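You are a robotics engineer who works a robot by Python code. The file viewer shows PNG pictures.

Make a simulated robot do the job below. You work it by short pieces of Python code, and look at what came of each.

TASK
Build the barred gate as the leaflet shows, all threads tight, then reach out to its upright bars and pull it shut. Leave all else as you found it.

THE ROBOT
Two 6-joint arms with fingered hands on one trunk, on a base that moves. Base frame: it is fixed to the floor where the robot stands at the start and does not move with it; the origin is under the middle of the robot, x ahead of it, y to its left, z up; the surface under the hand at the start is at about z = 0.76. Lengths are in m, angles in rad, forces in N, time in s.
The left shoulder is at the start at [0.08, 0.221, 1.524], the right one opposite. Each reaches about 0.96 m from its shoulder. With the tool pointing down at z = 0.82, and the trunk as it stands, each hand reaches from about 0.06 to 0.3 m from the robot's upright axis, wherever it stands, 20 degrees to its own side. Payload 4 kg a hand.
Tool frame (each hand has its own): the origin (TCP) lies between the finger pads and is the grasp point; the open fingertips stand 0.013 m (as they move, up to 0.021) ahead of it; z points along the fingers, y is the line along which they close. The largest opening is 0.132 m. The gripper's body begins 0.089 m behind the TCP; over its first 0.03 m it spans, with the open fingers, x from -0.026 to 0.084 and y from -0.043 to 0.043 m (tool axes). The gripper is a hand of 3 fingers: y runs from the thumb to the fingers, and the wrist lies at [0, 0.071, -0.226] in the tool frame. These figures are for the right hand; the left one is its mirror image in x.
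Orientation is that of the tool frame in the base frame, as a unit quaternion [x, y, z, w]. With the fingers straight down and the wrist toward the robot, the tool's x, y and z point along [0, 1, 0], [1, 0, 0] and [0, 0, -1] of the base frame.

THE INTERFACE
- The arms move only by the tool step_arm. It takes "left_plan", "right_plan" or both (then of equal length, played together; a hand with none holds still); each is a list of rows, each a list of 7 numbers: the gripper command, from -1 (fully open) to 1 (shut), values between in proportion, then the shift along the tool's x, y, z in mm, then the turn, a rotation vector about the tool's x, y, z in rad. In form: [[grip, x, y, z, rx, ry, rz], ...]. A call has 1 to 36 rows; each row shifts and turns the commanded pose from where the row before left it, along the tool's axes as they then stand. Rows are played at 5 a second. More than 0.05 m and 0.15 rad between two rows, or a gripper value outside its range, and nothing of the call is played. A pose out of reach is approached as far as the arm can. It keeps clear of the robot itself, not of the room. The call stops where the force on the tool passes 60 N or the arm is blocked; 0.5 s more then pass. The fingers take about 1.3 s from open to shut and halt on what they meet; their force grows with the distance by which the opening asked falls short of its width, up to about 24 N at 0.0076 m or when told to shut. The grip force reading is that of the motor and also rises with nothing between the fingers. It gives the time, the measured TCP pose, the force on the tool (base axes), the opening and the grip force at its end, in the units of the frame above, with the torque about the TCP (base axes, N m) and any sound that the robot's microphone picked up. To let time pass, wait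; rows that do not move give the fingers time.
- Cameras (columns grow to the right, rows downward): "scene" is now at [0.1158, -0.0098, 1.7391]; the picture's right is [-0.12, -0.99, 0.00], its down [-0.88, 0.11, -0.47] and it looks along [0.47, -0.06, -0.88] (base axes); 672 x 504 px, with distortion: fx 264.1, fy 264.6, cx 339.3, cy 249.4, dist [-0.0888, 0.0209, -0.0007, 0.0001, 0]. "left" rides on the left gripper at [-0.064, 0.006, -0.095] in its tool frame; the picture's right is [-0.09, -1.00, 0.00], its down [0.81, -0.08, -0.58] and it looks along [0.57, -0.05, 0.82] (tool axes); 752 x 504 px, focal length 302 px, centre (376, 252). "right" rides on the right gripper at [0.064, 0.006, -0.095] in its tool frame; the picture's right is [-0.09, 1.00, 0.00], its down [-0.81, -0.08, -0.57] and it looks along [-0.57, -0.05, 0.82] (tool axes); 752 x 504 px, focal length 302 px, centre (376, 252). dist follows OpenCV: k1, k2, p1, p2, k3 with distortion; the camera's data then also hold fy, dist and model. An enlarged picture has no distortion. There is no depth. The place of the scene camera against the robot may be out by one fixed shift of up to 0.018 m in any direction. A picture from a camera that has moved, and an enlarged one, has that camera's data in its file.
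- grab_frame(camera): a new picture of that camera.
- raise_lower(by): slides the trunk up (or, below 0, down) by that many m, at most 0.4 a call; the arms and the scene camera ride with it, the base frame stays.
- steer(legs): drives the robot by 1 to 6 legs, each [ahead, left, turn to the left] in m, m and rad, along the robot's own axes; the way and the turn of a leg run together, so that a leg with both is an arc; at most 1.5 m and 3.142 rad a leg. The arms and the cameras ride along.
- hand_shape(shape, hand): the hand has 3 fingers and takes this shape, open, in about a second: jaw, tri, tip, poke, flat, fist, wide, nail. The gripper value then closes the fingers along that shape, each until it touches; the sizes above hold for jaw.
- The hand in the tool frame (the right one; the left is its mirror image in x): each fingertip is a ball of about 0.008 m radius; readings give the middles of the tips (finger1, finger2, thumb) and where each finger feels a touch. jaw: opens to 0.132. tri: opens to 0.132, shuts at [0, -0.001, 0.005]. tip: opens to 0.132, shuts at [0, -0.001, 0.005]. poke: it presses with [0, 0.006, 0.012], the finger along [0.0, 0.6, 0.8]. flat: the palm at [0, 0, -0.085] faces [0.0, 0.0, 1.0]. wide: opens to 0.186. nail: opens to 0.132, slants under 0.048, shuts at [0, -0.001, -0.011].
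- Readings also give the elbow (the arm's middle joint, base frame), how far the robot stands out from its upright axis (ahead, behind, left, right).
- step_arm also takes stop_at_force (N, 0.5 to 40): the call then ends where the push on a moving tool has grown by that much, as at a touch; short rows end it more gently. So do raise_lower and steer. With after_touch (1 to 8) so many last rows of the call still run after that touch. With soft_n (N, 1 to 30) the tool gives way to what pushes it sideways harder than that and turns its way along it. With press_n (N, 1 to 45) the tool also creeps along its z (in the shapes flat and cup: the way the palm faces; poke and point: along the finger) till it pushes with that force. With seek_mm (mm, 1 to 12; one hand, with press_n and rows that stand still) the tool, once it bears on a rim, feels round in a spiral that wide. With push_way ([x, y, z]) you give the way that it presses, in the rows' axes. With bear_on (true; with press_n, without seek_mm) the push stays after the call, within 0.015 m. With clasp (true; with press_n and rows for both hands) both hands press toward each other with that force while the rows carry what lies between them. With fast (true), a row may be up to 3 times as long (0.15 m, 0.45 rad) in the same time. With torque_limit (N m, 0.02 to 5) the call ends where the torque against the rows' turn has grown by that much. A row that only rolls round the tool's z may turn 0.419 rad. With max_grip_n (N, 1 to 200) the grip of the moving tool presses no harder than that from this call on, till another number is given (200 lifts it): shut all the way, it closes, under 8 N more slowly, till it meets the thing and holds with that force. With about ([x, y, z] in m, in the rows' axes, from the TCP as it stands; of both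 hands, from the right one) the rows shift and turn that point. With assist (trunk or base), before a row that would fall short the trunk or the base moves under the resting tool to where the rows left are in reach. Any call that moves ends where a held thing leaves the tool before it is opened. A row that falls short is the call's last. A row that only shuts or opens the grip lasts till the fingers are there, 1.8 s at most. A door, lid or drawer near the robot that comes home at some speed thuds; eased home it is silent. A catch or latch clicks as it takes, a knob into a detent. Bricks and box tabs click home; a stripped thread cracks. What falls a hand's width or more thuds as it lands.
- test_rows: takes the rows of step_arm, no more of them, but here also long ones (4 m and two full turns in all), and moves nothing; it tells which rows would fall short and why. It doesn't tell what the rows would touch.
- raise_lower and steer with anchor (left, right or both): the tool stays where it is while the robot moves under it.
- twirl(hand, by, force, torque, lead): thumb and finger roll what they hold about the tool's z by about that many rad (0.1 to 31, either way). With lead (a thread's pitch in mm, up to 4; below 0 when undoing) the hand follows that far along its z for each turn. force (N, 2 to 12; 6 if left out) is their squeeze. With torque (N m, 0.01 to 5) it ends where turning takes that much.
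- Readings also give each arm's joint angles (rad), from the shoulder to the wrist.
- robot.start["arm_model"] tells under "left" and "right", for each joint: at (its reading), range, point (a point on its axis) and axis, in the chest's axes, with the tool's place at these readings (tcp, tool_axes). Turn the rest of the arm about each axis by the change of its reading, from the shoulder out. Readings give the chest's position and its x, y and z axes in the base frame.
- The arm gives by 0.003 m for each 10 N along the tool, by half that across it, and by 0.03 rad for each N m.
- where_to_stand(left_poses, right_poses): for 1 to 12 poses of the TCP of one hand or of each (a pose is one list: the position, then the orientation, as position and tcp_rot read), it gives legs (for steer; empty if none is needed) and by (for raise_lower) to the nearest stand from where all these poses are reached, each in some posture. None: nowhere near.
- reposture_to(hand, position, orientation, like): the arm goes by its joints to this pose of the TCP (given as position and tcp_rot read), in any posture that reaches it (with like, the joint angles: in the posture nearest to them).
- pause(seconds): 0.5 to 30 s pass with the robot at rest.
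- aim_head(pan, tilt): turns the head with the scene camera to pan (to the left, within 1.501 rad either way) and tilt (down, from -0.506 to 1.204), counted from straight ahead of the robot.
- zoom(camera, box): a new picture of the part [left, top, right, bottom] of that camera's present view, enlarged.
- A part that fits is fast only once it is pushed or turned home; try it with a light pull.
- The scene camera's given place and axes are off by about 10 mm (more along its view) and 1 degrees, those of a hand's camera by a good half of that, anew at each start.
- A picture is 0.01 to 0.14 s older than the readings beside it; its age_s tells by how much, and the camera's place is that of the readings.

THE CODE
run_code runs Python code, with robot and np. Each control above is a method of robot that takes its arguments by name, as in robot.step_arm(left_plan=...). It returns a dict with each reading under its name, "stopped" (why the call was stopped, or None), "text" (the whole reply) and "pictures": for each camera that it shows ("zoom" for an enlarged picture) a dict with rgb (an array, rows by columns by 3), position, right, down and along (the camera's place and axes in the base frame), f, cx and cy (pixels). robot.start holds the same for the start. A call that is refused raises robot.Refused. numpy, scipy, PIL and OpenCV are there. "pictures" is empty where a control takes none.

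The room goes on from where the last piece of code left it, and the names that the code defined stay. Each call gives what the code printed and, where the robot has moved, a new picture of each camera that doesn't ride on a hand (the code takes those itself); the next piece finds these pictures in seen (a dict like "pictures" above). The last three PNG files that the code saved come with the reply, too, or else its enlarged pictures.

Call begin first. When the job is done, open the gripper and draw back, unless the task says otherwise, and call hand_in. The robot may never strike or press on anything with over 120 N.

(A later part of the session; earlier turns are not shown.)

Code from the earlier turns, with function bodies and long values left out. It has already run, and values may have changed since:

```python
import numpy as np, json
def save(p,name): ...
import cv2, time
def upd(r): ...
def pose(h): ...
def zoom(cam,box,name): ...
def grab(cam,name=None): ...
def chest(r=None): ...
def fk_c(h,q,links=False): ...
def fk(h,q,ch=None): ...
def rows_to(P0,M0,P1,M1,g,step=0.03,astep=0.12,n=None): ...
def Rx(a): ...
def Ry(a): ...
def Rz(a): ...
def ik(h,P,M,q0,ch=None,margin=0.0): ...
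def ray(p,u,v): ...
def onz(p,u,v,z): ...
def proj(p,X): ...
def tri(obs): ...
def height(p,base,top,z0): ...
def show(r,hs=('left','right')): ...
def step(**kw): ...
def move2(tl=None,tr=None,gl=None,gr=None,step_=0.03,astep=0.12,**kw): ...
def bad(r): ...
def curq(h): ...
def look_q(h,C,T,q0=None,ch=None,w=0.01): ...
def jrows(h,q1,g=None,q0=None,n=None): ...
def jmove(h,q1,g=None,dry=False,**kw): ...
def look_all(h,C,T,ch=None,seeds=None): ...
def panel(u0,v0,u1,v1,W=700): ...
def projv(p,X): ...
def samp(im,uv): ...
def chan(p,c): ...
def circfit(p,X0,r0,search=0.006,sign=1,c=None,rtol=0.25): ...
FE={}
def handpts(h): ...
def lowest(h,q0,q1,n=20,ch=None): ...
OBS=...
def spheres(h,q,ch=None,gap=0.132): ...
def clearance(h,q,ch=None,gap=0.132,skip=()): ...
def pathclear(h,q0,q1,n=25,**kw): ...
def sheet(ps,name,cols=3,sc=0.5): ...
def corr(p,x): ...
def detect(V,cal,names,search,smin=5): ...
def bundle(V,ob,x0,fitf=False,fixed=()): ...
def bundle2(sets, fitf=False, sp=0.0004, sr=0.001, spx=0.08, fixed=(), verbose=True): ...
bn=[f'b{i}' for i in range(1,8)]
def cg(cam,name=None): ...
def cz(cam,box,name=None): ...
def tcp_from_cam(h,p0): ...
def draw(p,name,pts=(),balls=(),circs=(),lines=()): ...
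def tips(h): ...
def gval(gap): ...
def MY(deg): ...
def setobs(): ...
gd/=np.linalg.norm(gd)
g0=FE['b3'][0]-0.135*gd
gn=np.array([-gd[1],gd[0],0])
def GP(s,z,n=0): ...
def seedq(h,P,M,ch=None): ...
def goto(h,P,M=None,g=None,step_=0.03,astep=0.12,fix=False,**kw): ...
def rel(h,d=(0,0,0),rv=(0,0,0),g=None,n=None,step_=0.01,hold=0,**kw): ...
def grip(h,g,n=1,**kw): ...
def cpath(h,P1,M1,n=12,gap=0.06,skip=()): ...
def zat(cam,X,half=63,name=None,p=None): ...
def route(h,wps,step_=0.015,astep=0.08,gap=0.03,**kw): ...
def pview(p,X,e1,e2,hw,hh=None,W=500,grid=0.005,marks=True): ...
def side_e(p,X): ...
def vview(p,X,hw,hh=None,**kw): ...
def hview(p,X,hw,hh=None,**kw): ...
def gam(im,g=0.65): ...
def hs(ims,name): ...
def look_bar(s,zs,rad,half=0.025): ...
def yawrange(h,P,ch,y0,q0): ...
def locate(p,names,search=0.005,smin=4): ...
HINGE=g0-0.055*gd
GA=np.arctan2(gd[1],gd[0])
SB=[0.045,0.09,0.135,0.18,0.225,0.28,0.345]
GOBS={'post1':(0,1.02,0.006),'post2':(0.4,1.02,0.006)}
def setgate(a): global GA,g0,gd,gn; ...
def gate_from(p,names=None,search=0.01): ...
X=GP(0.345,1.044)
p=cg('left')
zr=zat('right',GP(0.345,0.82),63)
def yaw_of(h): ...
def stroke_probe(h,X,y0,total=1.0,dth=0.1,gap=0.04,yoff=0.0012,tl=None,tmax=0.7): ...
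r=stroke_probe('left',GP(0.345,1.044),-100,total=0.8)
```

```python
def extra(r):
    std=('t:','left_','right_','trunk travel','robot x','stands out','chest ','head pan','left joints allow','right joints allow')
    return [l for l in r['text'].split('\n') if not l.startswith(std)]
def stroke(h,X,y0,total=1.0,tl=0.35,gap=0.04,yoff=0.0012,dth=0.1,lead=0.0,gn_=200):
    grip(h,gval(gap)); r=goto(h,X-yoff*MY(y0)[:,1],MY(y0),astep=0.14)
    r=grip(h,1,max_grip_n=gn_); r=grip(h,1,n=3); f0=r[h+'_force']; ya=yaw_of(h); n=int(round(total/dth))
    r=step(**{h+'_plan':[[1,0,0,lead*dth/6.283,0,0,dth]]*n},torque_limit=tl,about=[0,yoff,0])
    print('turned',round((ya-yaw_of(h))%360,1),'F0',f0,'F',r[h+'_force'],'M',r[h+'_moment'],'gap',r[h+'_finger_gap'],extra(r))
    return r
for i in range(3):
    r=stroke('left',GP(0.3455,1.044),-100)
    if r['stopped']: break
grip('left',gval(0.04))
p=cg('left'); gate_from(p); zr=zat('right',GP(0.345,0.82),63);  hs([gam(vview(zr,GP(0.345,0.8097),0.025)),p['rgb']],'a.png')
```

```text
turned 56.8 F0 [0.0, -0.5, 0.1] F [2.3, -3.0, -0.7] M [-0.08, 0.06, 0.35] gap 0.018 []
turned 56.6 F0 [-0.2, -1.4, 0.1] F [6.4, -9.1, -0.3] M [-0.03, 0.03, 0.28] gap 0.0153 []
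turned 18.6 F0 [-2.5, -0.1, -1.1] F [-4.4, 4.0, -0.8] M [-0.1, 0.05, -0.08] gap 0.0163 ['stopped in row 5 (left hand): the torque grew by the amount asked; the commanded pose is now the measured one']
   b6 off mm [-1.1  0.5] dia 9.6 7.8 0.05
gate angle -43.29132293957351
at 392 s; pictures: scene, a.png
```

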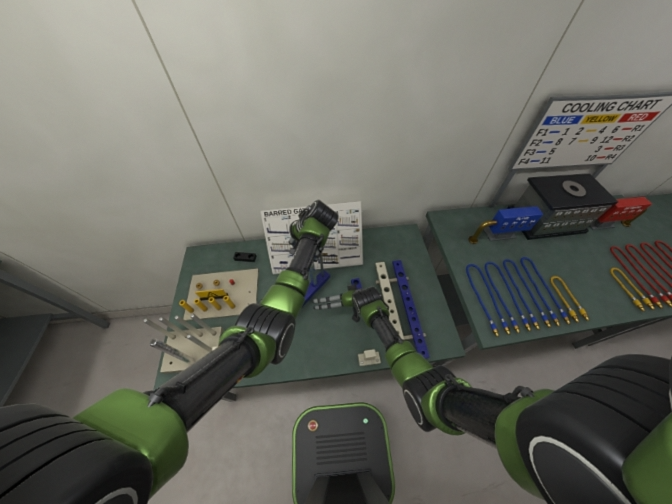

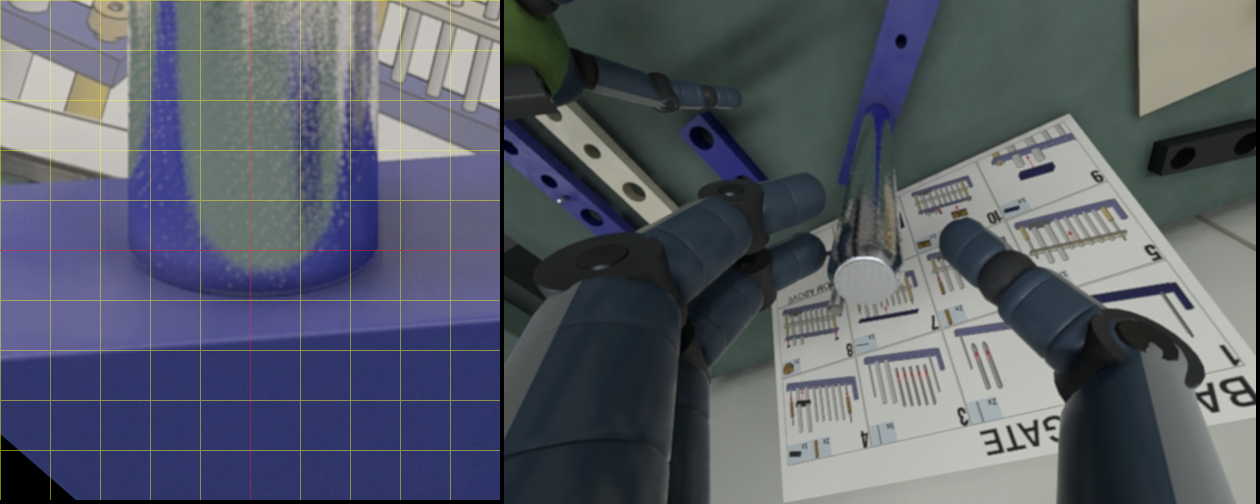

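```python
def topview(h,X,y,zt,hw=0.013):
    grip(h,gval(0.04)); goto(h,X-0.0012*MY(y)[:,1],MY(y),astep=0.14)
    z=zat(h,[X[0],X[1],zt],63); return pview(z,[X[0],X[1],zt],[1,0,0],[0,1,0],hw,marks=False)
X=GP(0.3445,1.044)
i1=topview('left',X,-160,1.0615)
r=stroke_probe('left',X,-100,total=0.9,dth=0.075)
i2=topview('left',X,-160,1.0615)
hs([i1,i2],'a.png')
```

```text
grip 0.0186 24.1 [1.0, 0.4, 0.1] [-0.06, 0.0, -0.05]
-103.7 [-0.09, 0.0, 0.13] [1.4, -0.4, -0.4] 0.0185 []
-108.1 [-0.09, 0.02, 0.26] [2.4, -0.3, -0.9] 0.0185 []
-112.0 [0.0, -0.04, 0.36] [3.3, -1.2, -3.5] 0.0183 []
-116.5 [0.0, -0.04, 0.33] [4.5, -3.6, -0.7] 0.0183 []
-121.2 [0.01, 0.0, 0.28] [4.9, -4.0, -2.0] 0.018 []
-125.4 [0.0, 0.0, 0.33] [4.5, -4.4, -1.5] 0.0179 []
-129.3 [0.02, -0.06, 0.44] [6.8, -7.1, -2.1] 0.0177 []
-133.8 [0.01, 0.0, 0.29] [7.2, -7.8, -3.8] 0.0176 []
-138.1 [-0.01, -0.07, 0.29] [8.3, -9.4, 0.0] 0.0175 []
-142.3 [-0.01, -0.02, 0.31] [7.5, -9.2, -1.4] 0.0172 []
-146.4 [-0.05, -0.04, 0.36] [7.1, -9.0, -0.6] 0.0172 []
-151.1 [-0.08, 0.0, 0.31] [8.2, -10.7, -2.5] 0.0165 []
at 417 s; pictures: scene, a.png
```

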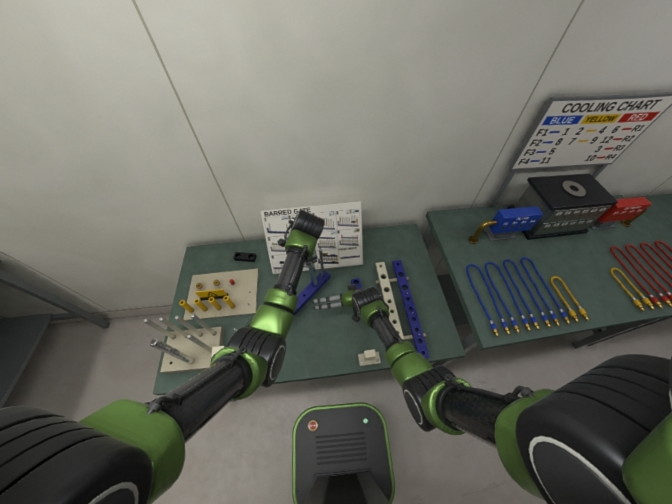

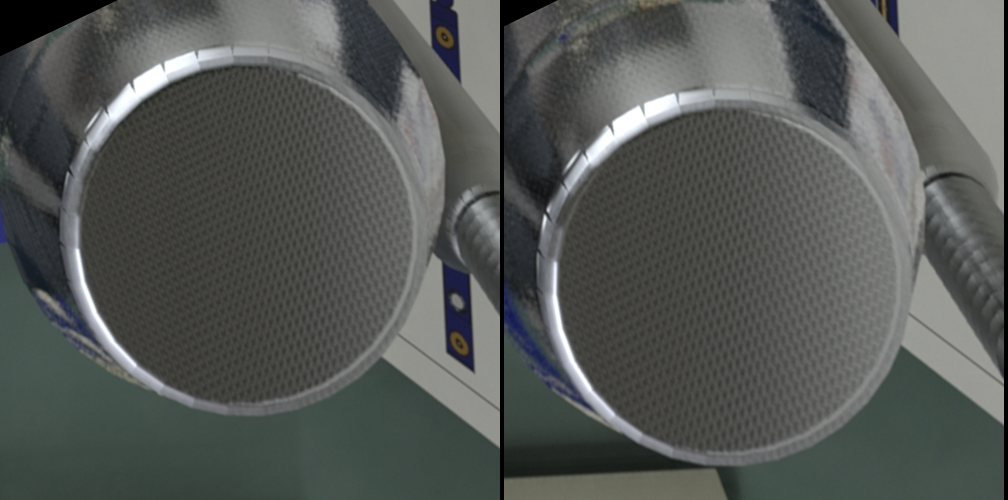

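```python
GOBS['B7']=(0.345,1.0615,0.0125)
p=cg('left'); gate_from(p)
r=rel('left',[0,0,0.075],step_=0.015,g=gval(0.05))
X=FE['T0'][0]
r=route('left',[([0.55,0.15,1.13],-120),([X[0],X[1],1.10],-85)],step_=0.03,astep=0.12,gap=0.05); show(r,['left'])
p=cg('left'); z=zat('left',X,63,p=p)
im=gam(pview(z,X,[1,0,0],[0,1,0],0.02)); cv2.circle(im,(250,250),int(0.0095/0.02*250),(0,255,0),1); hs([im,p['rgb']],'a.png')
```

```text
b6 off mm [-2.2 -0.6] dia 9.6 8.4 0.02
gate angle -43.620436305008305
t 423.3 stopped None
  left [0.3783 0.3419 1.1004] F [1.1, 0.0, -0.5] M [-0.01, -0.01, 0.0] gap 0.0501 gf 0.1 q [ 0.68  0.08  0.    1.94 -0.56 -1.58 -2.3 ]
  >> left joints allow a turn about the tool's z of: [0.698, -0.698]
at 423 s; pictures: scene, a.png
```

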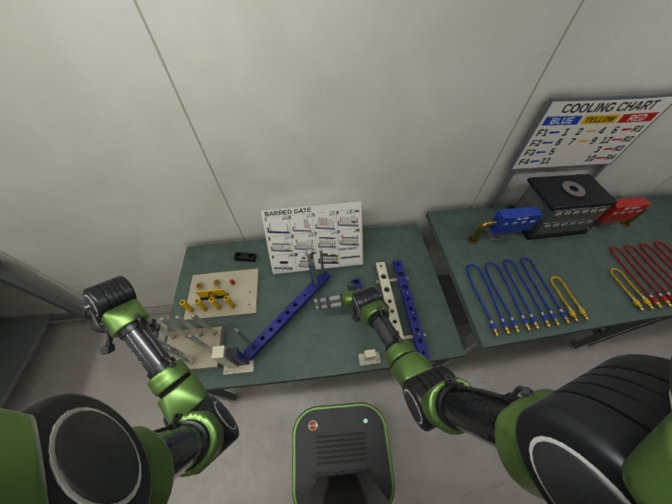

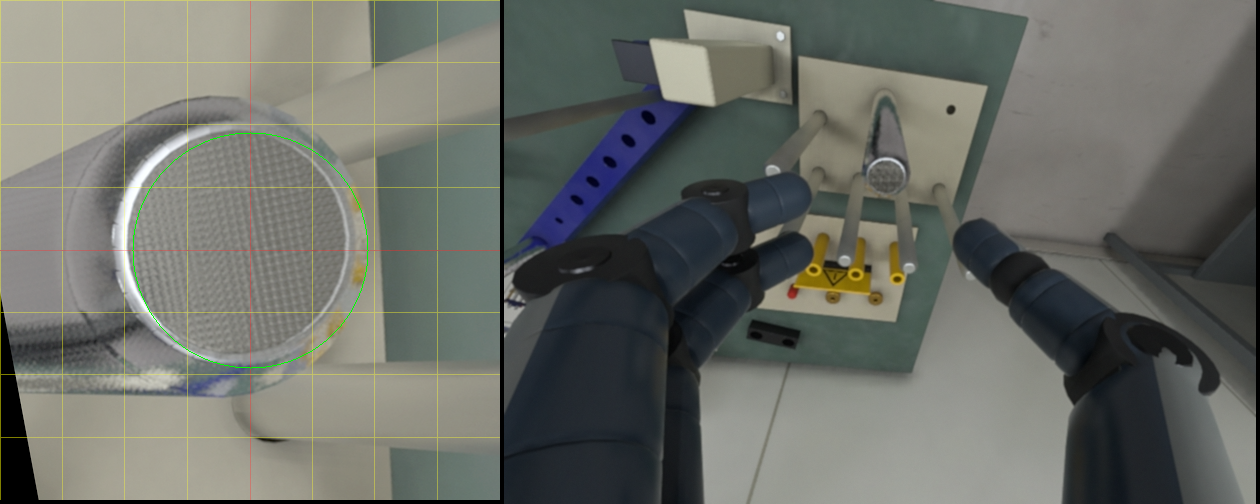

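```python
M=MY(-85); X=FE['T0'][0]+[-0.001,0.0006,0]; tgt=X-0.0012*M[:,1]; tgt[2]=1.031
r=goto('left',tgt,M,step_=0.012,stop_at_force=5); r=goto('left',tgt,M); r=grip('left',1); r=grip('left',1,n=2); show(r,['left'])
r=rel('left',[0,0,0.02],step_=0.004,stop_at_force=12); r=rel('left',[0,0,0.074],step_=0.01,hold=3); show(r,['left'])
del OBS['T0']
if r['left_force'][2]<-1.5:
    r=route('left',[([0.375,0.40,1.125],-85),([0.39,0.495,1.125],-85),([0.54,0.495,1.125],-95),([0.54,0.15,1.125],-115),(GP(0.27,1.125,0.0),-128),(GP(0.28,1.075)-0.0012*MY(-132)[:,1],-132)])
    r=upd(robot.pause(seconds=1)); show(r,['left'])
    p=cg('left'); gate_from(p)
    zr,zl=look_bar(0.28,pose('left')[0][2]-0.2385,0.0125)
```

```text
t 431.1 stopped None
  left [0.3767 0.3459 1.0305] F [-0.6, 0.0, 0.8] M [-0.01, -0.04, 0.01] gap 0.0168 gf 24.4 q [ 0.7   0.03  0.    1.78 -0.56 -1.4  -2.2 ]
  >> left joints allow a turn about the tool's z of: [0.698, -1.047]
t 434.8 stopped None
  left [0.3768 0.3452 1.1257] F [-0.2, 0.3, -3.1] M [0.01, 0.0, -0.04] gap 0.0168 gf 24.5 q [ 0.7   0.1   0.    1.99 -0.56 -1.63 -2.34]
  >> left joints allow a turn about the tool's z of: [0.698, -0.698]
t 453.2 stopped None
  left [ 0.6156 -0.0883  1.076 ] F [-0.5, 0.7, -2.2] M [-0.01, 0.0, 0.02] gap 0.0165 gf 23.3 q [-0.32  0.37  0.    1.47 -0.63 -1.52 -2.06]
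   b5 off mm [0.3 0.8] dia 15.9 7.2 0.05
gate angle -43.46155206895124
at 453 s; pictures: scene, a.png
```

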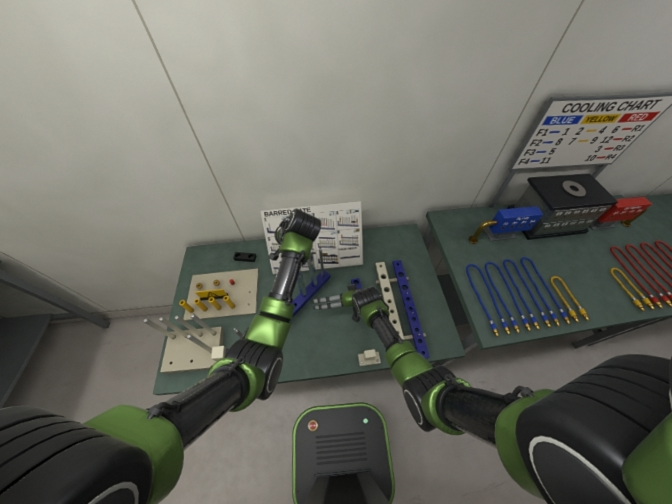

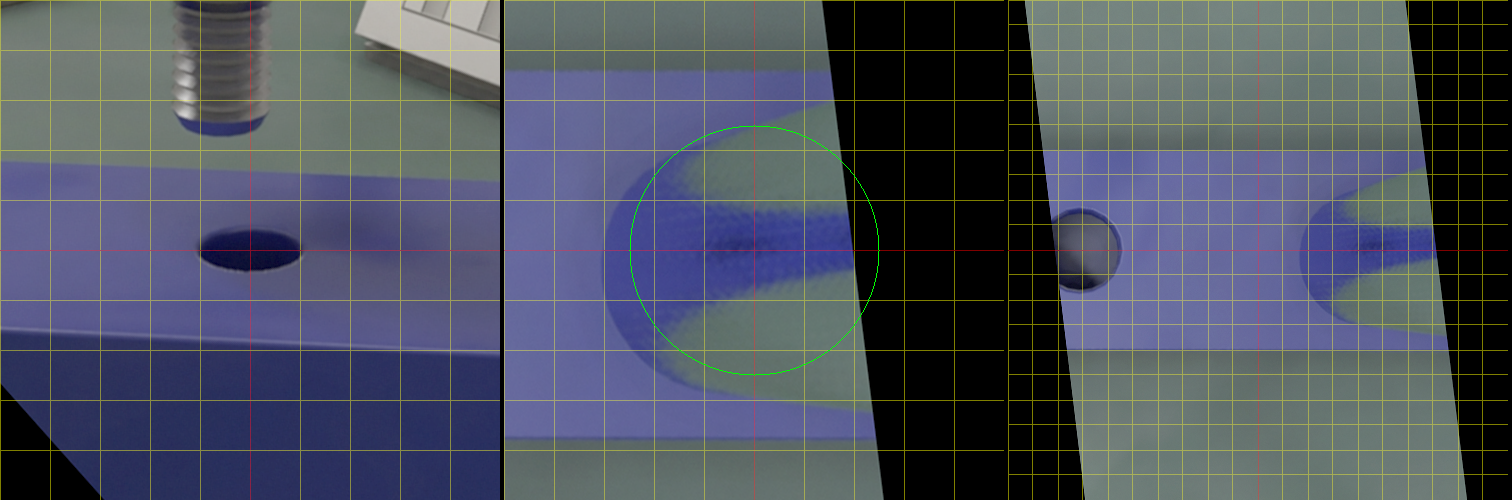

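```python
r=rel('left',0.0027*gd+0.0013*gn+[0,0,-0.009],step_=0.002,hold=4); show(r,['left'])
zr,zl=look_bar(0.28,pose('left')[0][2]-0.2385,0.0125)
```

```text
t 455.0 stopped None
  left [ 0.6166 -0.0885  1.0662] F [0.0, -0.1, -2.2] M [0.03, -0.01, -0.03] gap 0.0165 gf 23.7 q [-0.32  0.38  0.    1.44 -0.63 -1.5  -2.04]
  >> left joints allow a turn about the tool's z of: [0.873, -0.873]
at 455 s; pictures: scene, a.png
```

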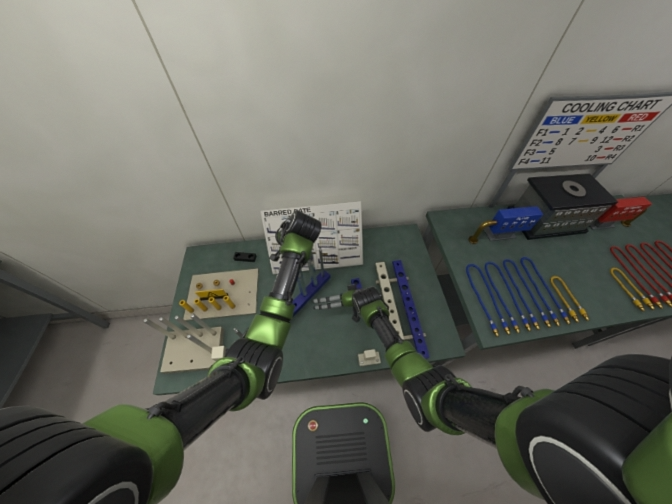

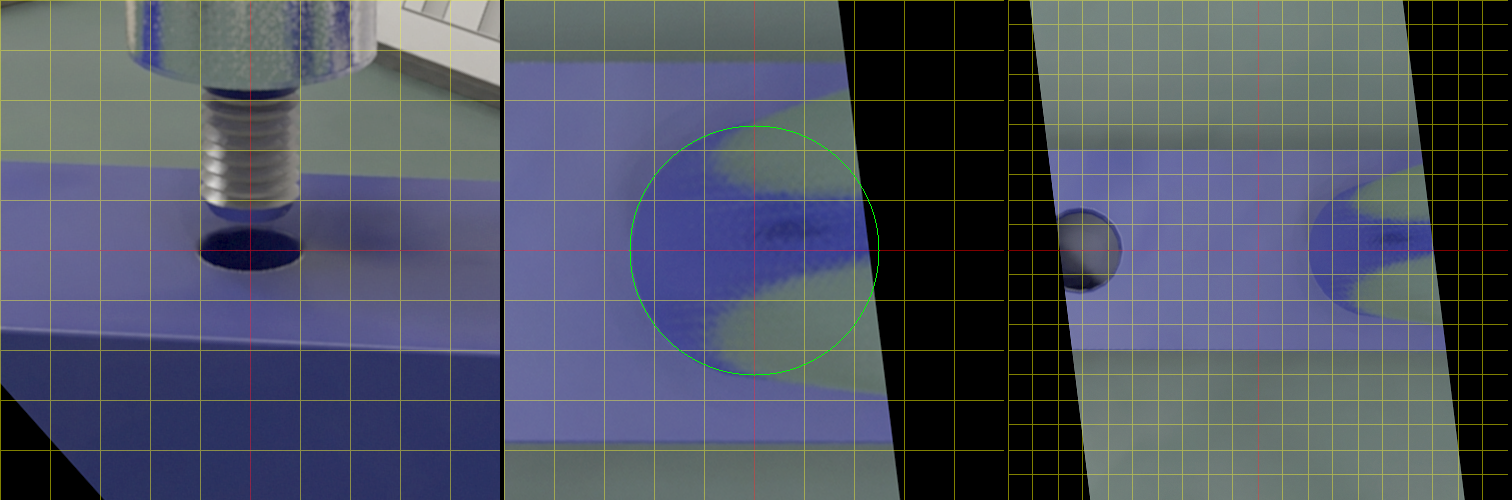

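```python
r=rel('left',[0,0,-0.018],step_=0.001,stop_at_force=3); show(r,['left'])
r=grip('left',1,n=5,press_n=2); show(r,['left'])
zr=zat('right',GP(0.28,0.82),63); i1=gam(vview(zr,GP(0.28,0.8097),0.025))
if pose('left')[0][2]<1.055:
    r=step(left_plan=[[1,0,0,0.024,0,0,0.1]]*6,about=[0,0.0012,0],torque_limit=0.3); show(r,['left'])
    grip('left',gval(0.04))
    zr=zat('right',GP(0.28,0.82),63); hs([i1,gam(vview(zr,GP(0.28,0.8097),0.025)),cg('left')['rgb']],'a.png')
else: hs([i1],'a.png')
```

```text
t 458.6 stopped stopped in row 15 (left hand): the force on the tool changed by as much as was asked; the commanded pose now lies on the row's line, as far along as the tool got
  left [ 0.617  -0.0876  1.0532] F [-1.1, 0.8, -1.0] M [0.01, -0.04, 0.01] gap 0.0165 gf 24.0 q [-0.32  0.37  0.    1.4  -0.63 -1.48 -2.02]
  >> left joints allow a turn about the tool's z of: [0.873, -1.047] | stopped in row 15 (left hand): the force on the tool changed by as much as was asked; the commanded pose now lies on the row's line, as far along as the tool got
t 459.7 stopped None
  left [ 0.6171 -0.0877  1.0531] F [-2.7, 2.8, -0.7] M [0.05, 0.02, 0.0] gap 0.0166 gf 23.9 q [-0.32  0.37  0.    1.4  -0.63 -1.47 -2.02]
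  >> left joints allow a turn about the tool's z of: [0.873, -1.047]
t 461.4 stopped None
  left [ 0.617  -0.0888  1.0531] F [-4.9, 1.6, -0.7] M [-0.02, 0.05, 0.03] gap 0.0166 gf 24.6 q [-0.27  0.29  0.    1.52 -0.34 -1.19 -2.61]
  >> left joints allow a turn about the tool's z of: [0.175, -1.571]
at 464 s; pictures: scene, a.png
```

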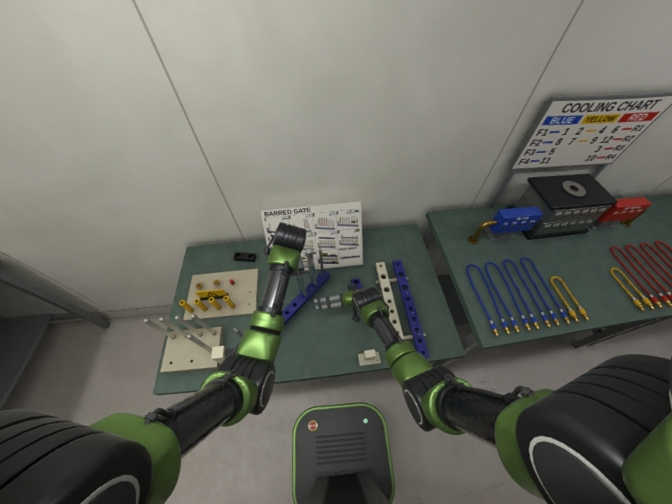

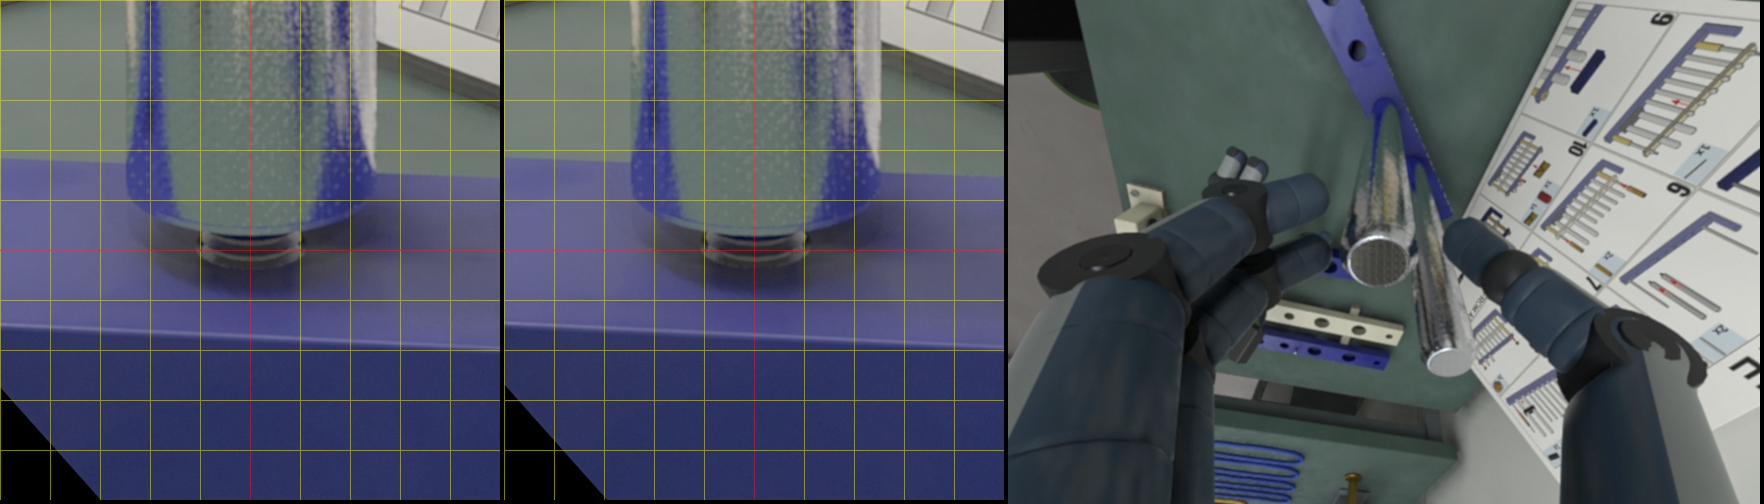

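```python
t0=time.time()
p=cg('left'); gate_from(p)
for i in range(10):
    r=stroke('left',GP(0.2795,1.048),-88,total=1.4,tl=0.25,lead=1.5,dth=0.14,gn_=14)
    if bad(r): break
grip('left',gval(0.04))
p=cg('left'); gate_from(p); zr=zat('right',GP(0.28,0.82),63);  hs([gam(vview(zr,GP(0.28,0.8097),0.025)),p['rgb']],'a.png')
print(time.time()-t0)
```

```text
b5 off mm [-2.4  1.5] dia 16.1 7.5 0.04
gate angle -43.57414819327789
turned 80.0 F0 [-0.5, 3.0, -0.7] F [2.0, -1.5, -0.2] M [-0.06, 0.04, 0.05] gap 0.0175 []
turned 80.3 F0 [0.2, -0.4, 0.7] F [2.4, -1.5, -0.5] M [-0.04, -0.02, 0.05] gap 0.0163 []
turned 80.3 F0 [0.1, -1.0, -0.4] F [2.8, -2.0, 0.3] M [-0.02, 0.06, 0.05] gap 0.017 []
turned 80.5 F0 [-0.2, 0.0, 0.0] F [3.1, -1.9, -0.4] M [0.0, -0.01, 0.01] gap 0.0185 []
turned 80.4 F0 [0.4, -0.9, 0.4] F [2.2, -2.4, 0.3] M [-0.03, 0.01, 0.0] gap 0.0189 []
turned 80.2 F0 [0.4, 0.0, -1.4] F [-0.1, -3.1, 0.9] M [0.01, 0.06, 0.04] gap 0.0199 []
turned 80.0 F0 [-0.9, 0.3, 0.3] F [3.1, -1.3, 0.5] M [0.02, 0.02, 0.02] gap 0.0176 []
turned 80.5 F0 [0.4, -1.2, -0.7] F [3.0, -5.4, 0.2] M [-0.01, -0.01, 0.03] gap 0.0163 []
turned 80.1 F0 [-0.1, -0.8, -0.7] F [0.4, -3.1, 0.5] M [0.03, 0.03, 0.02] gap 0.0153 []
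turned 80.0 F0 [0.0, 0.3, 0.8] F [2.0, -0.6, -0.6] M [-0.01, 0.0, 0.03] gap 0.0173 []
   b5 off mm [-1.8  0.8] dia 16.1 7.4 0.03
gate angle -43.71045256234769
105.78495812416077
at 557 s; pictures: scene, a.png
```

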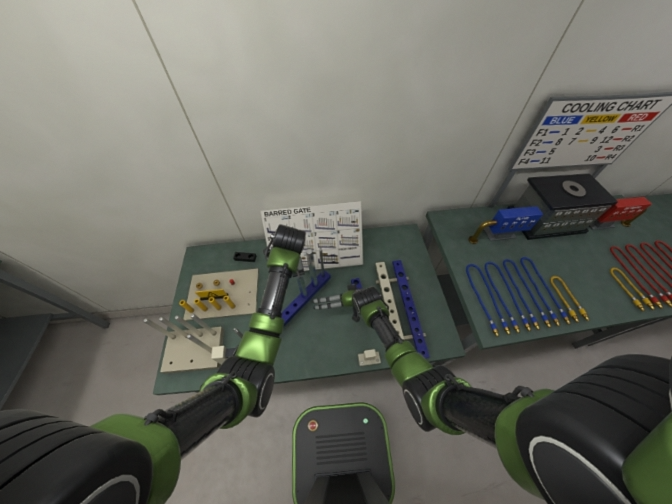

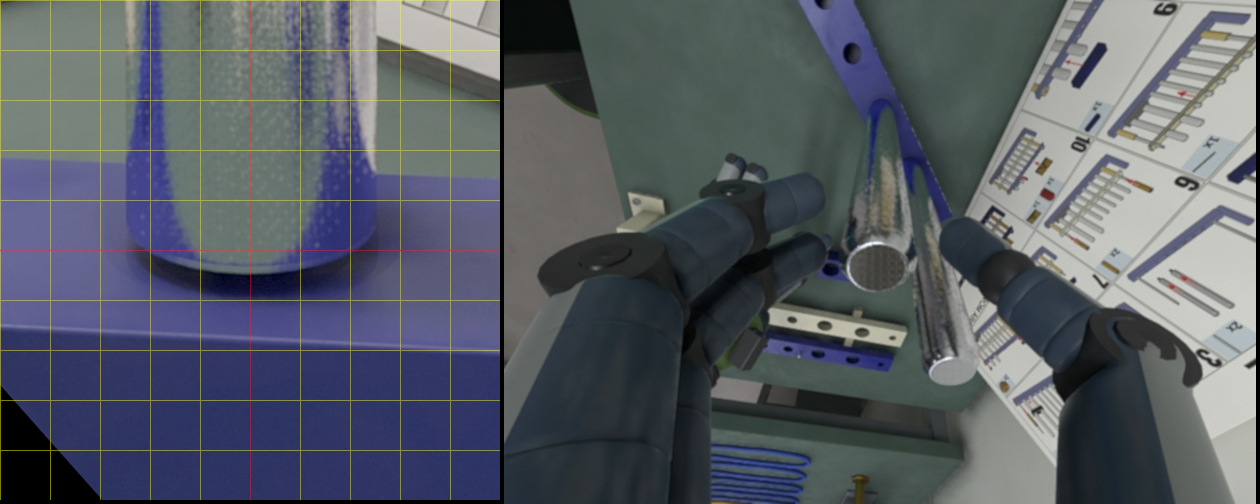

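```python
for i in range(10):
    r=stroke('left',GP(0.2795,1.046),-88,total=1.4,tl=0.25,lead=1.5,dth=0.14,gn_=200)
    if bad(r) or r['left_moment'][2]>0.2: break
grip('left',gval(0.04))
p=cg('left'); gate_from(p); zr=zat('right',GP(0.28,0.82),63);  hs([gam(vview(zr,GP(0.28,0.8097),0.025)),p['rgb']],'a.png')
```

```text
turned 80.1 F0 [-0.3, 0.2, 0.1] F [3.3, -3.8, 0.4] M [-0.02, 0.04, 0.03] gap 0.0166 []
turned 80.2 F0 [0.5, -0.9, -0.3] F [4.6, -5.6, -0.2] M [-0.04, -0.03, 0.02] gap 0.0169 []
turned 80.4 F0 [-0.3, 0.0, 0.4] F [4.7, -3.9, -0.6] M [-0.01, 0.02, 0.07] gap 0.0192 []
turned 80.2 F0 [-0.5, -0.1, 0.2] F [4.8, -3.6, -0.2] M [-0.02, -0.03, 0.04] gap 0.0165 []
turned 80.2 F0 [-0.4, -0.2, 0.3] F [7.5, -8.6, -1.7] M [-0.02, -0.06, 0.11] gap 0.0174 []
turned 79.9 F0 [-0.5, 2.9, 0.1] F [10.9, -11.6, -1.6] M [-0.04, 0.0, 0.16] gap 0.0166 []
turned 49.1 F0 [0.8, -1.0, 0.2] F [8.1, -7.5, -0.2] M [-0.04, -0.04, 0.11] gap 0.0197 ['stopped in row 7 (left hand): the torque grew by the amount asked; the commanded pose is now the measured one']
   b5 off mm [-7.  -5.8] dia 16.1 7.3 0.04
gate angle -45.55675555481792
at 630 s; pictures: scene, a.png
```

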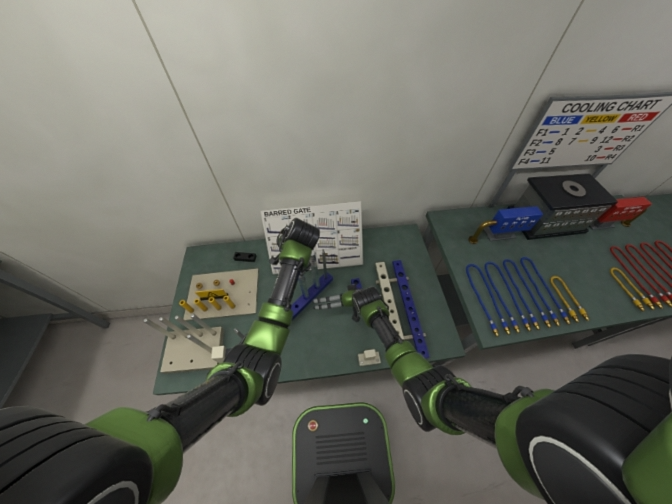

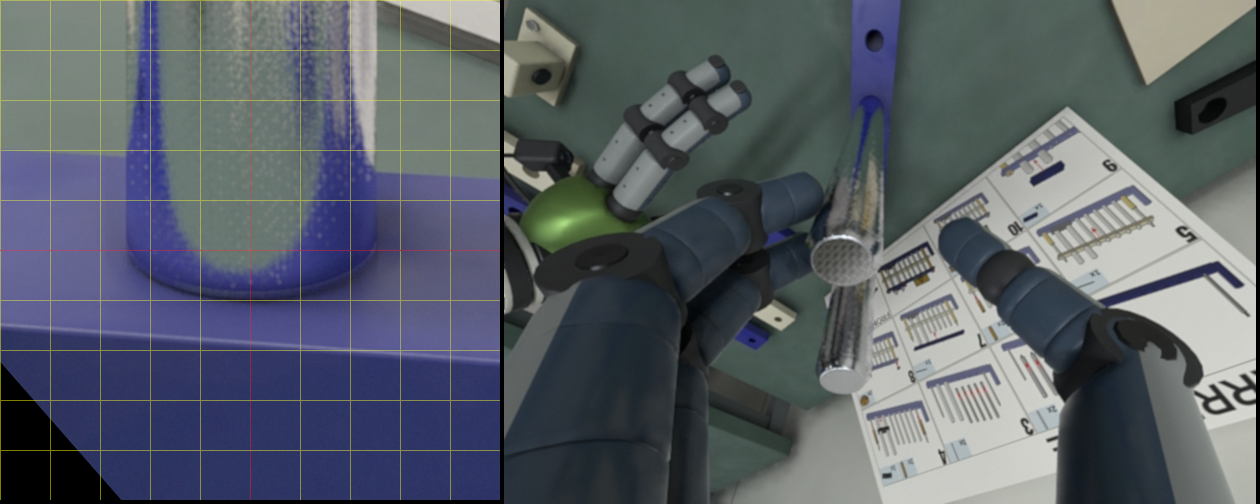

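```python
def stroke_probe(h,X,y0,total=1.0,dth=0.1,gap=0.04,yoff=0.0024,tmax=0.7):
    grip(h,gval(gap)); r=goto(h,X-yoff*MY(y0)[:,1],MY(y0),astep=0.12,fix=True)
    r=grip(h,1,max_grip_n=200); r=grip(h,1,n=4); m0=r[h+'_moment'][2]; print('grip',r[h+'_finger_gap'],r[h+'_force'],r[h+'_moment'],r[h+'_fingertips'])
    L=[]
    for i in range(int(round(total/dth))):
        r=step(**{h+'_plan':[[1,0,0,0,0,0,dth]]+[[1,0,0,0,0,0,0]]*3},about=[0,yoff,0])
        L.append((round(yaw_of(h)),r[h+'_moment'][2],r[h+'_force'][:2]))
        if extra(r): print(extra(r))
        if bad(r) or r[h+'_moment'][2]-m0>tmax: break
    print(L); return r
r=stroke_probe('left',GP(0.2795,1.044),-95,total=1.1,dth=0.1)
grip('left',gval(0.04)); p=cg('left'); gate_from(p)
r=stroke_probe('left',GP(0.2795,1.044),-95,total=1.1,dth=0.1)
grip('left',gval(0.04))
p=cg('left'); gate_from(p); zr=zat('right',GP(0.28,0.82),63);  hs([gam(vview(zr,GP(0.28,0.8097),0.025)),p['rgb']],'a.png')
```

```text
grip 0.0179 [-0.8, -1.5, 0.2] [-0.09, 0.01, -0.04] [[-0.012, 0.0148, 0.0053], [0.0122, 0.0166, 0.0054], [0.0, -0.0156, 0.003]]
[(-101, 0.04, [-0.7, -2.0]), (-107, 0.02, [-0.2, -2.4]), (-112, 0.04, [2.1, -0.7]), (-118, 0.03, [3.2, -0.9]), (-124, 0.02, [1.0, 0.0]), (-130, 0.04, [2.0, -1.8]), (-135, 0.04, [2.7, -1.8]), (-141, 0.06, [3.0, -1.0]), (-147, 0.06, [2.8, -1.3]), (-152, 0.06, [2.4, -1.7]), (-158, 0.02, [1.5, -2.4])]
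   b5 off mm [-0.4  1.4] dia 16.1 7.4 0.02
gate angle -45.413770528883845
grip 0.0178 [-0.7, -0.3, -0.6] [-0.07, 0.0, 0.01] [[-0.0122, 0.0168, 0.0042], [0.0122, 0.0169, 0.0053], [0.0, -0.0132, 0.0041]]
[(-100, 0.04, [1.4, 0.2]), (-106, 0.11, [0.1, 0.3]), (-112, 0.16, [-0.5, 0.0]), (-117, 0.17, [0.3, -1.5]), (-123, 0.26, [0.9, -2.4]), (-129, 0.32, [1.5, -2.8]), (-134, 0.31, [1.1, -2.7]), (-140, 0.23, [1.9, -4.6]), (-146, 0.31, [2.6, -4.9]), (-151, 0.42, [3.0, -5.0]), (-157, 0.23, [3.5, -7.3])]
   b5 off mm [-1.1  0.7] dia 16.2 7.1 0.04
gate angle -45.48387836071796
at 668 s; pictures: scene, a.png
```

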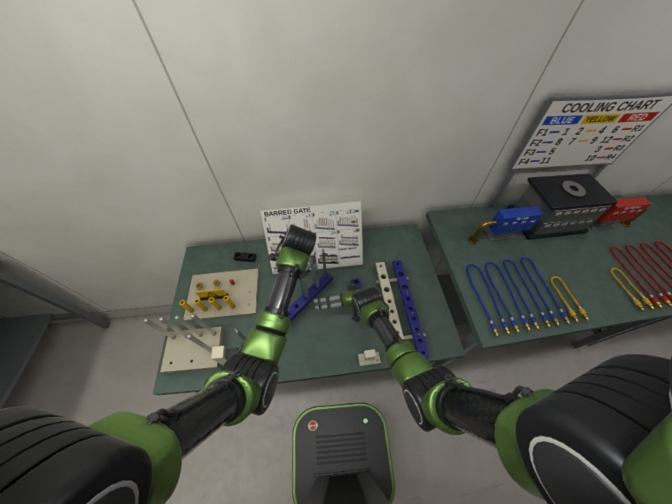

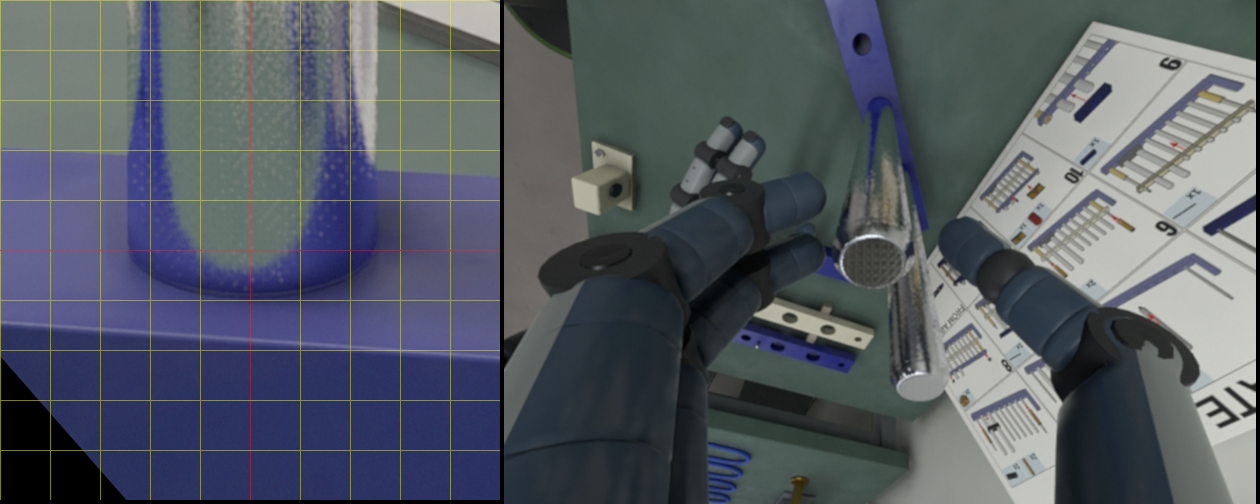

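```python
r=stroke_probe('left',GP(0.2795,1.044),-105,total=0.7,dth=0.07)
grip('left',gval(0.045)); p=cg('left'); gate_from(p)
GOBS['B6']=(0.28,1.0615,0.0125); setgate(GA)
r=rel('left',[0,0,0.06],step_=0.015)
X=FE['t0'][0]
r=route('left',[([0.52,0.12,1.10],-115),([X[0],X[1],1.03],-93)],step_=0.03,astep=0.12,gap=0.045); show(r,['left'])
p=cg('left'); z=zat('left',X-[0,0,0.03],90,p=p)
im=gam(pview(z,X,[1,0,0],[0,1,0],0.02)); cv2.circle(im,(250,250),int(0.005/0.02*250),(0,255,0),1); hs([im,z['rgb']],'a.png')
```

```text
grip 0.0168 [-0.6, 0.3, -2.1] [-0.02, 0.01, 0.0] [[-0.0113, 0.0173, 0.0058], [0.012, 0.0184, 0.0047], [0.0003, -0.015, 0.0036]]
[(-109, 0.21, [-0.3, -0.2]), (-112, 0.32, [-1.7, 0.0]), (-116, 0.41, [0.2, -1.2]), (-121, 0.26, [2.1, -1.5]), (-125, 0.32, [3.0, -0.6]), (-129, 0.4, [3.2, -3.1]), (-132, 0.38, [3.7, -3.5]), (-136, 0.28, [4.0, -5.6]), (-140, 0.36, [4.1, -7.2]), (-144, 0.41, [5.0, -7.5])]
   b5 off mm [-1.6  1.2] dia 16.1 7.0 0.06
gate angle -45.54807977741299
t 692.3 stopped None
  left [0.4803 0.2735 1.0311] F [-0.5, 0.4, 0.6] M [-0.04, -0.02, -0.02] gap 0.0462 gf 0.0 q [ 0.42  0.14  0.    1.66 -0.61 -1.45 -2.09]
  >> left joints allow a turn about the tool's z of: [0.698, -0.873]
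at 692 s; pictures: scene, a.png
```

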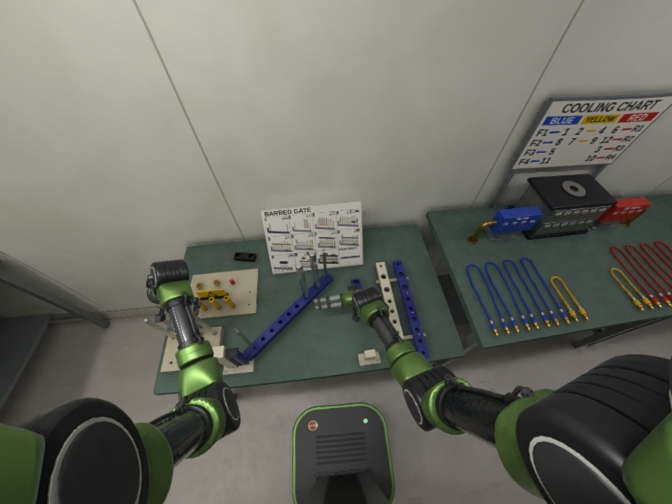

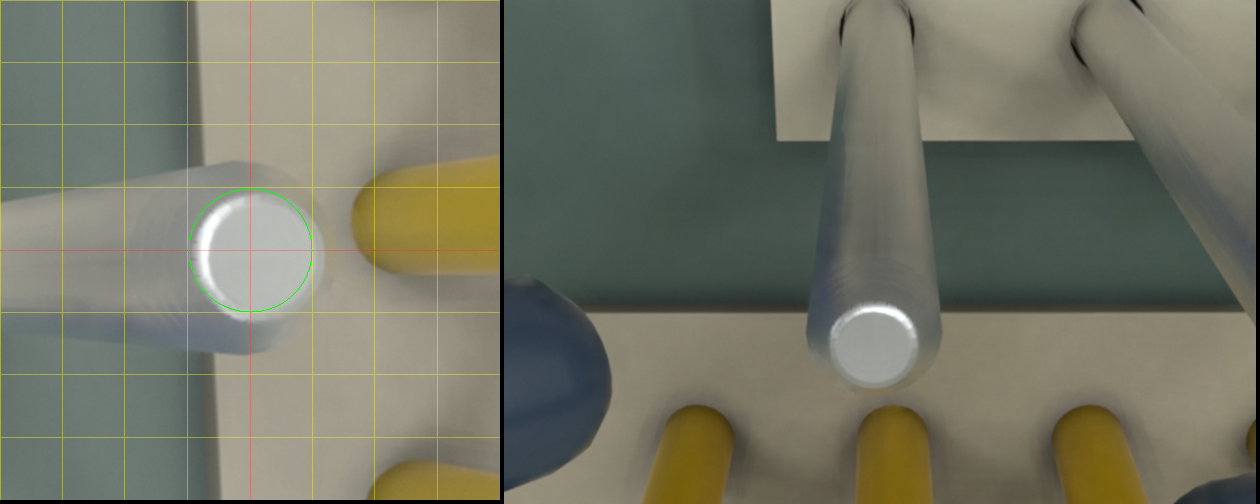

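```python
def pick_thin(k,yaw,zt=0.9835):
    X=FE[k][0].copy(); X[2]=zt; M=MY(yaw)
    r=goto('left',[X[0],X[1],1.03],M,g=gval(0.034))
    p=cg('left'); z=zat('left',X,63,p=p)
    C,r_,s,e=circfit(z,X,0.0048,0.004,sign=-1,rtol=0.15); print('top off',(C-X)*1000,r_*2000,s,e)
    im=gam(pview(z,C,[1,0,0],[0,1,0],0.015,W=300)); cv2.circle(im,(150,150),int(0.005/0.015*150),(0,255,0),1)
    tgt=C-0.003*M[:,1]; tgt[2]=zt-0.013
    r=goto('left',tgt,M,step_=0.01,stop_at_force=4)
    if bad(r): show(r,['left']); return im,False
    r=goto('left',tgt,M); r=grip('left',1,max_grip_n=200); r=grip('left',1,n=2); show(r,['left']); print(r['left_fingertips'])
    r=rel('left',[0,0,0.035],step_=0.004,stop_at_force=8); 
    if bad(r): show(r,['left']); return im,False
    r=rel('left',[0,0,0.045],step_=0.01,hold=3); show(r,['left'])
    del OBS[k]
    return im,True
im,ok=pick_thin('t0',-118)
p=cg('left'); hs([im,p['rgb']],'a.png')
```

```text
top off [0.8258 0.2296 0.    ] 10.178424922648787 6.575736807828626 1.0771074988122726
t 699.2 stopped None
  left [0.4805 0.2756 0.9695] F [0.5, -1.0, -0.5] M [-0.03, 0.03, -0.01] gap 0.005 gf 16.8 q [ 0.48  0.08  0.    1.55 -0.42 -1.07 -2.44]
  >> left joints allow a turn about the tool's z of: [0.349, -1.745]
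[[-0.0127, 0.008, 0.0051], [0.0125, 0.0103, 0.0058], [-0.0006, -0.0107, 0.0028]]
t 703.1 stopped None
  left [0.4812 0.2767 1.051 ] F [-0.1, -0.6, -0.5] M [-0.02, 0.01, 0.0] gap 0.0048 gf 24.1 q [ 0.48  0.1   0.    1.76 -0.4  -1.28 -2.54]
  >> left joints allow a turn about the tool's z of: [0.349, -1.222]
at 703 s; pictures: scene, a.png
```

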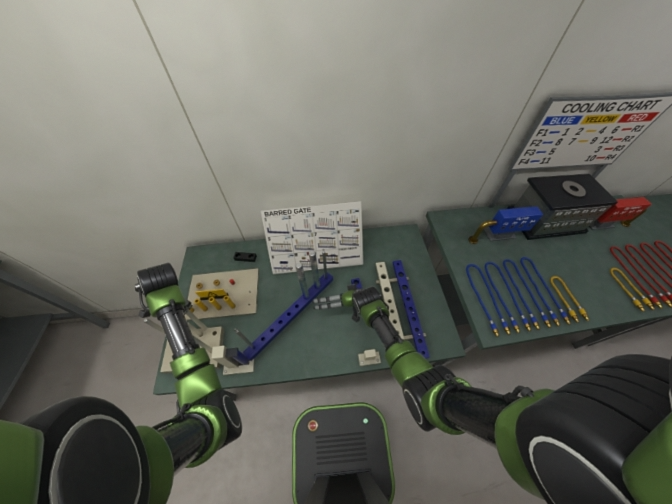

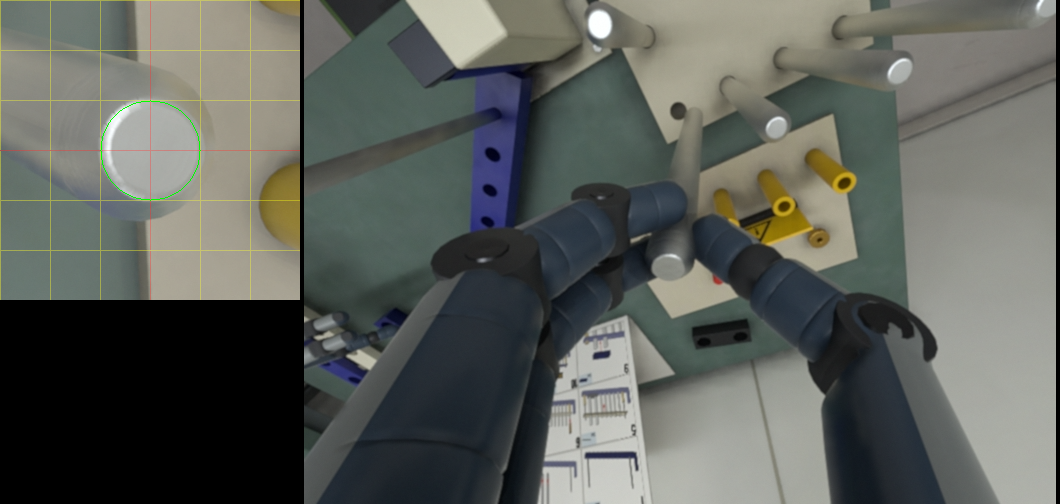

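```python
r=route('left',[([0.53,0.23,1.055],-120),(GP(0.2,1.055,0.04),-135.5),(GP(0.215,1.045,-0.01),-135.5)],gap=0.01); show(r,['left'])
pl_=cg('left'); pr=cg('right'); gate_from(pl_)
hs([pl_['rgb'],pr['rgb']],'a.png')
```

```text
t 710.6 stopped None
  left [ 0.5527 -0.058   1.0436] F [0.7, 0.3, -0.1] M [0.02, -0.01, 0.03] gap 0.0049 gf 17.0 q [-0.3   0.16  0.    1.66 -0.61 -1.47 -2.12]
  >> left joints allow a turn about the tool's z of: [0.698, -0.873]
   b3 off mm [-0.3  0.3] dia 16.1 7.4 0.06
   b4 off mm [-0.4  0.3] dia 16.0 7.1 0.05
gate angle -45.55508660515384
at 711 s; pictures: scene, a.png
```

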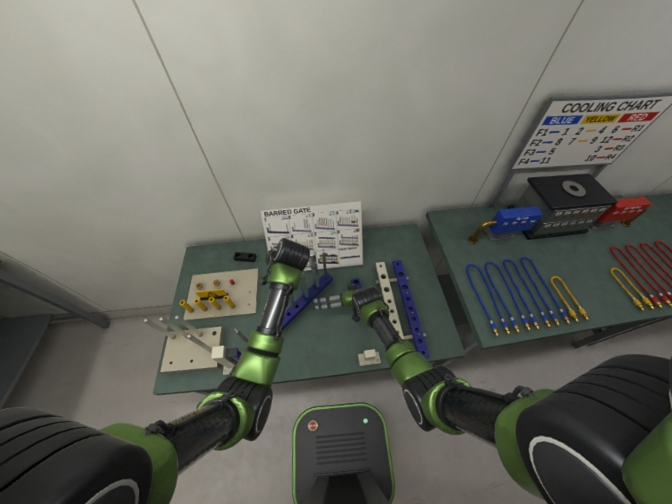

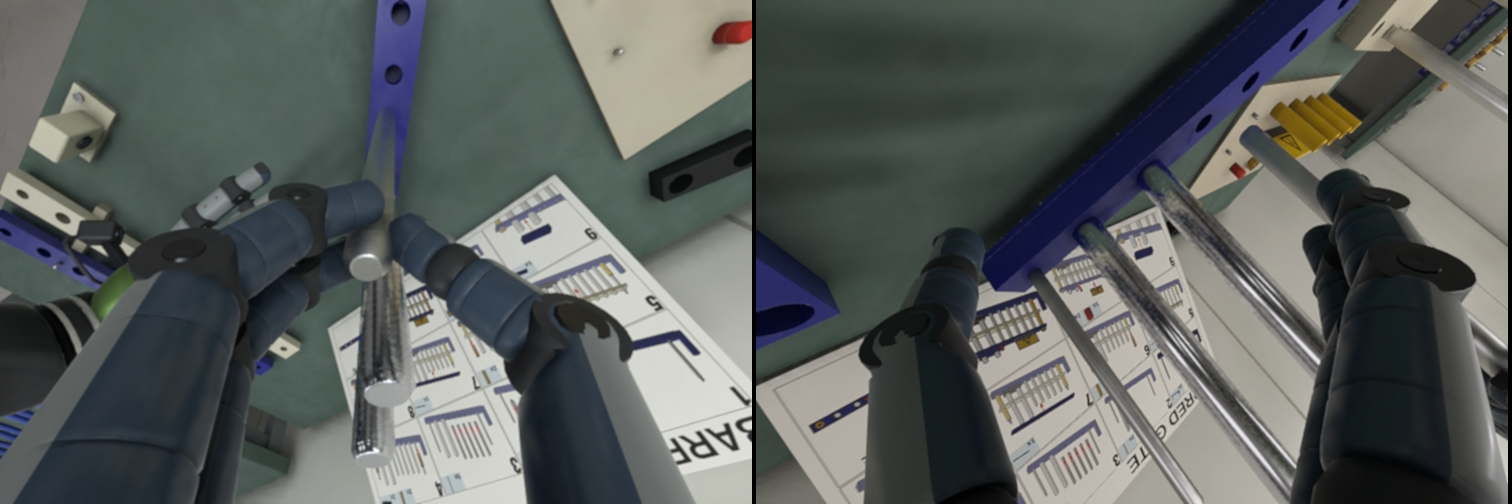

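```python
for q,P,M in look_all('right',GP(0.2,0.92,-0.25),GP(0.14,0.87),seeds=[curq('right'),[0,0.3,0,1.6,0.5,-1.4,2.0]]): print('  ',q,P,M[:,2],M[:,1],pathclear('right',curq('right'),q))
```

```text
[-1.0045 -0.0303  0.      0.8915 -2.2316 -1.1019 -0.3144] [ 0.4344 -0.1207  0.8988] [ 0.7696  0.3851 -0.5094] [-0.5907  0.1261 -0.797 ] (np.float64(0.017836462221495153), 'table')
   [-0.9324 -0.1209  0.      1.1791 -1.8478 -0.8131 -0.4228] [ 0.4343 -0.1209  0.8974] [ 0.6094  0.453  -0.6507] [-0.7922  0.3153 -0.5224] (np.float64(0.045479481383647546), 'table')
   [-0.8023 -0.1503  0.      1.34   -1.3082 -0.5978 -0.7041] [ 0.4338 -0.1209  0.8962] [ 0.4214  0.5556 -0.7168] [-0.8772  0.4502 -0.1668] (np.float64(0.05986037805091571), 'table')
   [-0.6433 -0.1305  0.      1.3913 -0.5683 -0.5394 -1.1965] [ 0.4329 -0.1205  0.8952] [ 0.2342  0.6773 -0.6975] [-0.8327  0.51    0.2156] (np.float64(0.06341200478199083), 'table')
   [-0.4871 -0.0689  0.      1.3339  0.0609 -0.6599 -1.582 ] [ 0.4317 -0.12    0.8947] [ 0.0763  0.7995 -0.5958] [-0.6654  0.4858  0.5667] (np.float64(0.06341200478199083), 'table')
   [-0.356   0.0267  0.      1.1666  0.4695 -0.8393 -1.7504] [ 0.4306 -0.1192  0.8947] [-0.0283  0.9037 -0.4272] [-0.4008  0.3813  0.8331] (np.float64(0.05322107230338213), 'table')
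   [-0.2598  0.1617  0.      0.87    0.7768 -0.9969 -1.8359] [ 0.4296 -0.1185  0.8952] [-0.0637  0.974  -0.2174] [-0.0793  0.2122  0.974 ] (np.float64(0.03072650589553405), 'table')
at 711 s; pictures: none, as the robot has not moved
```

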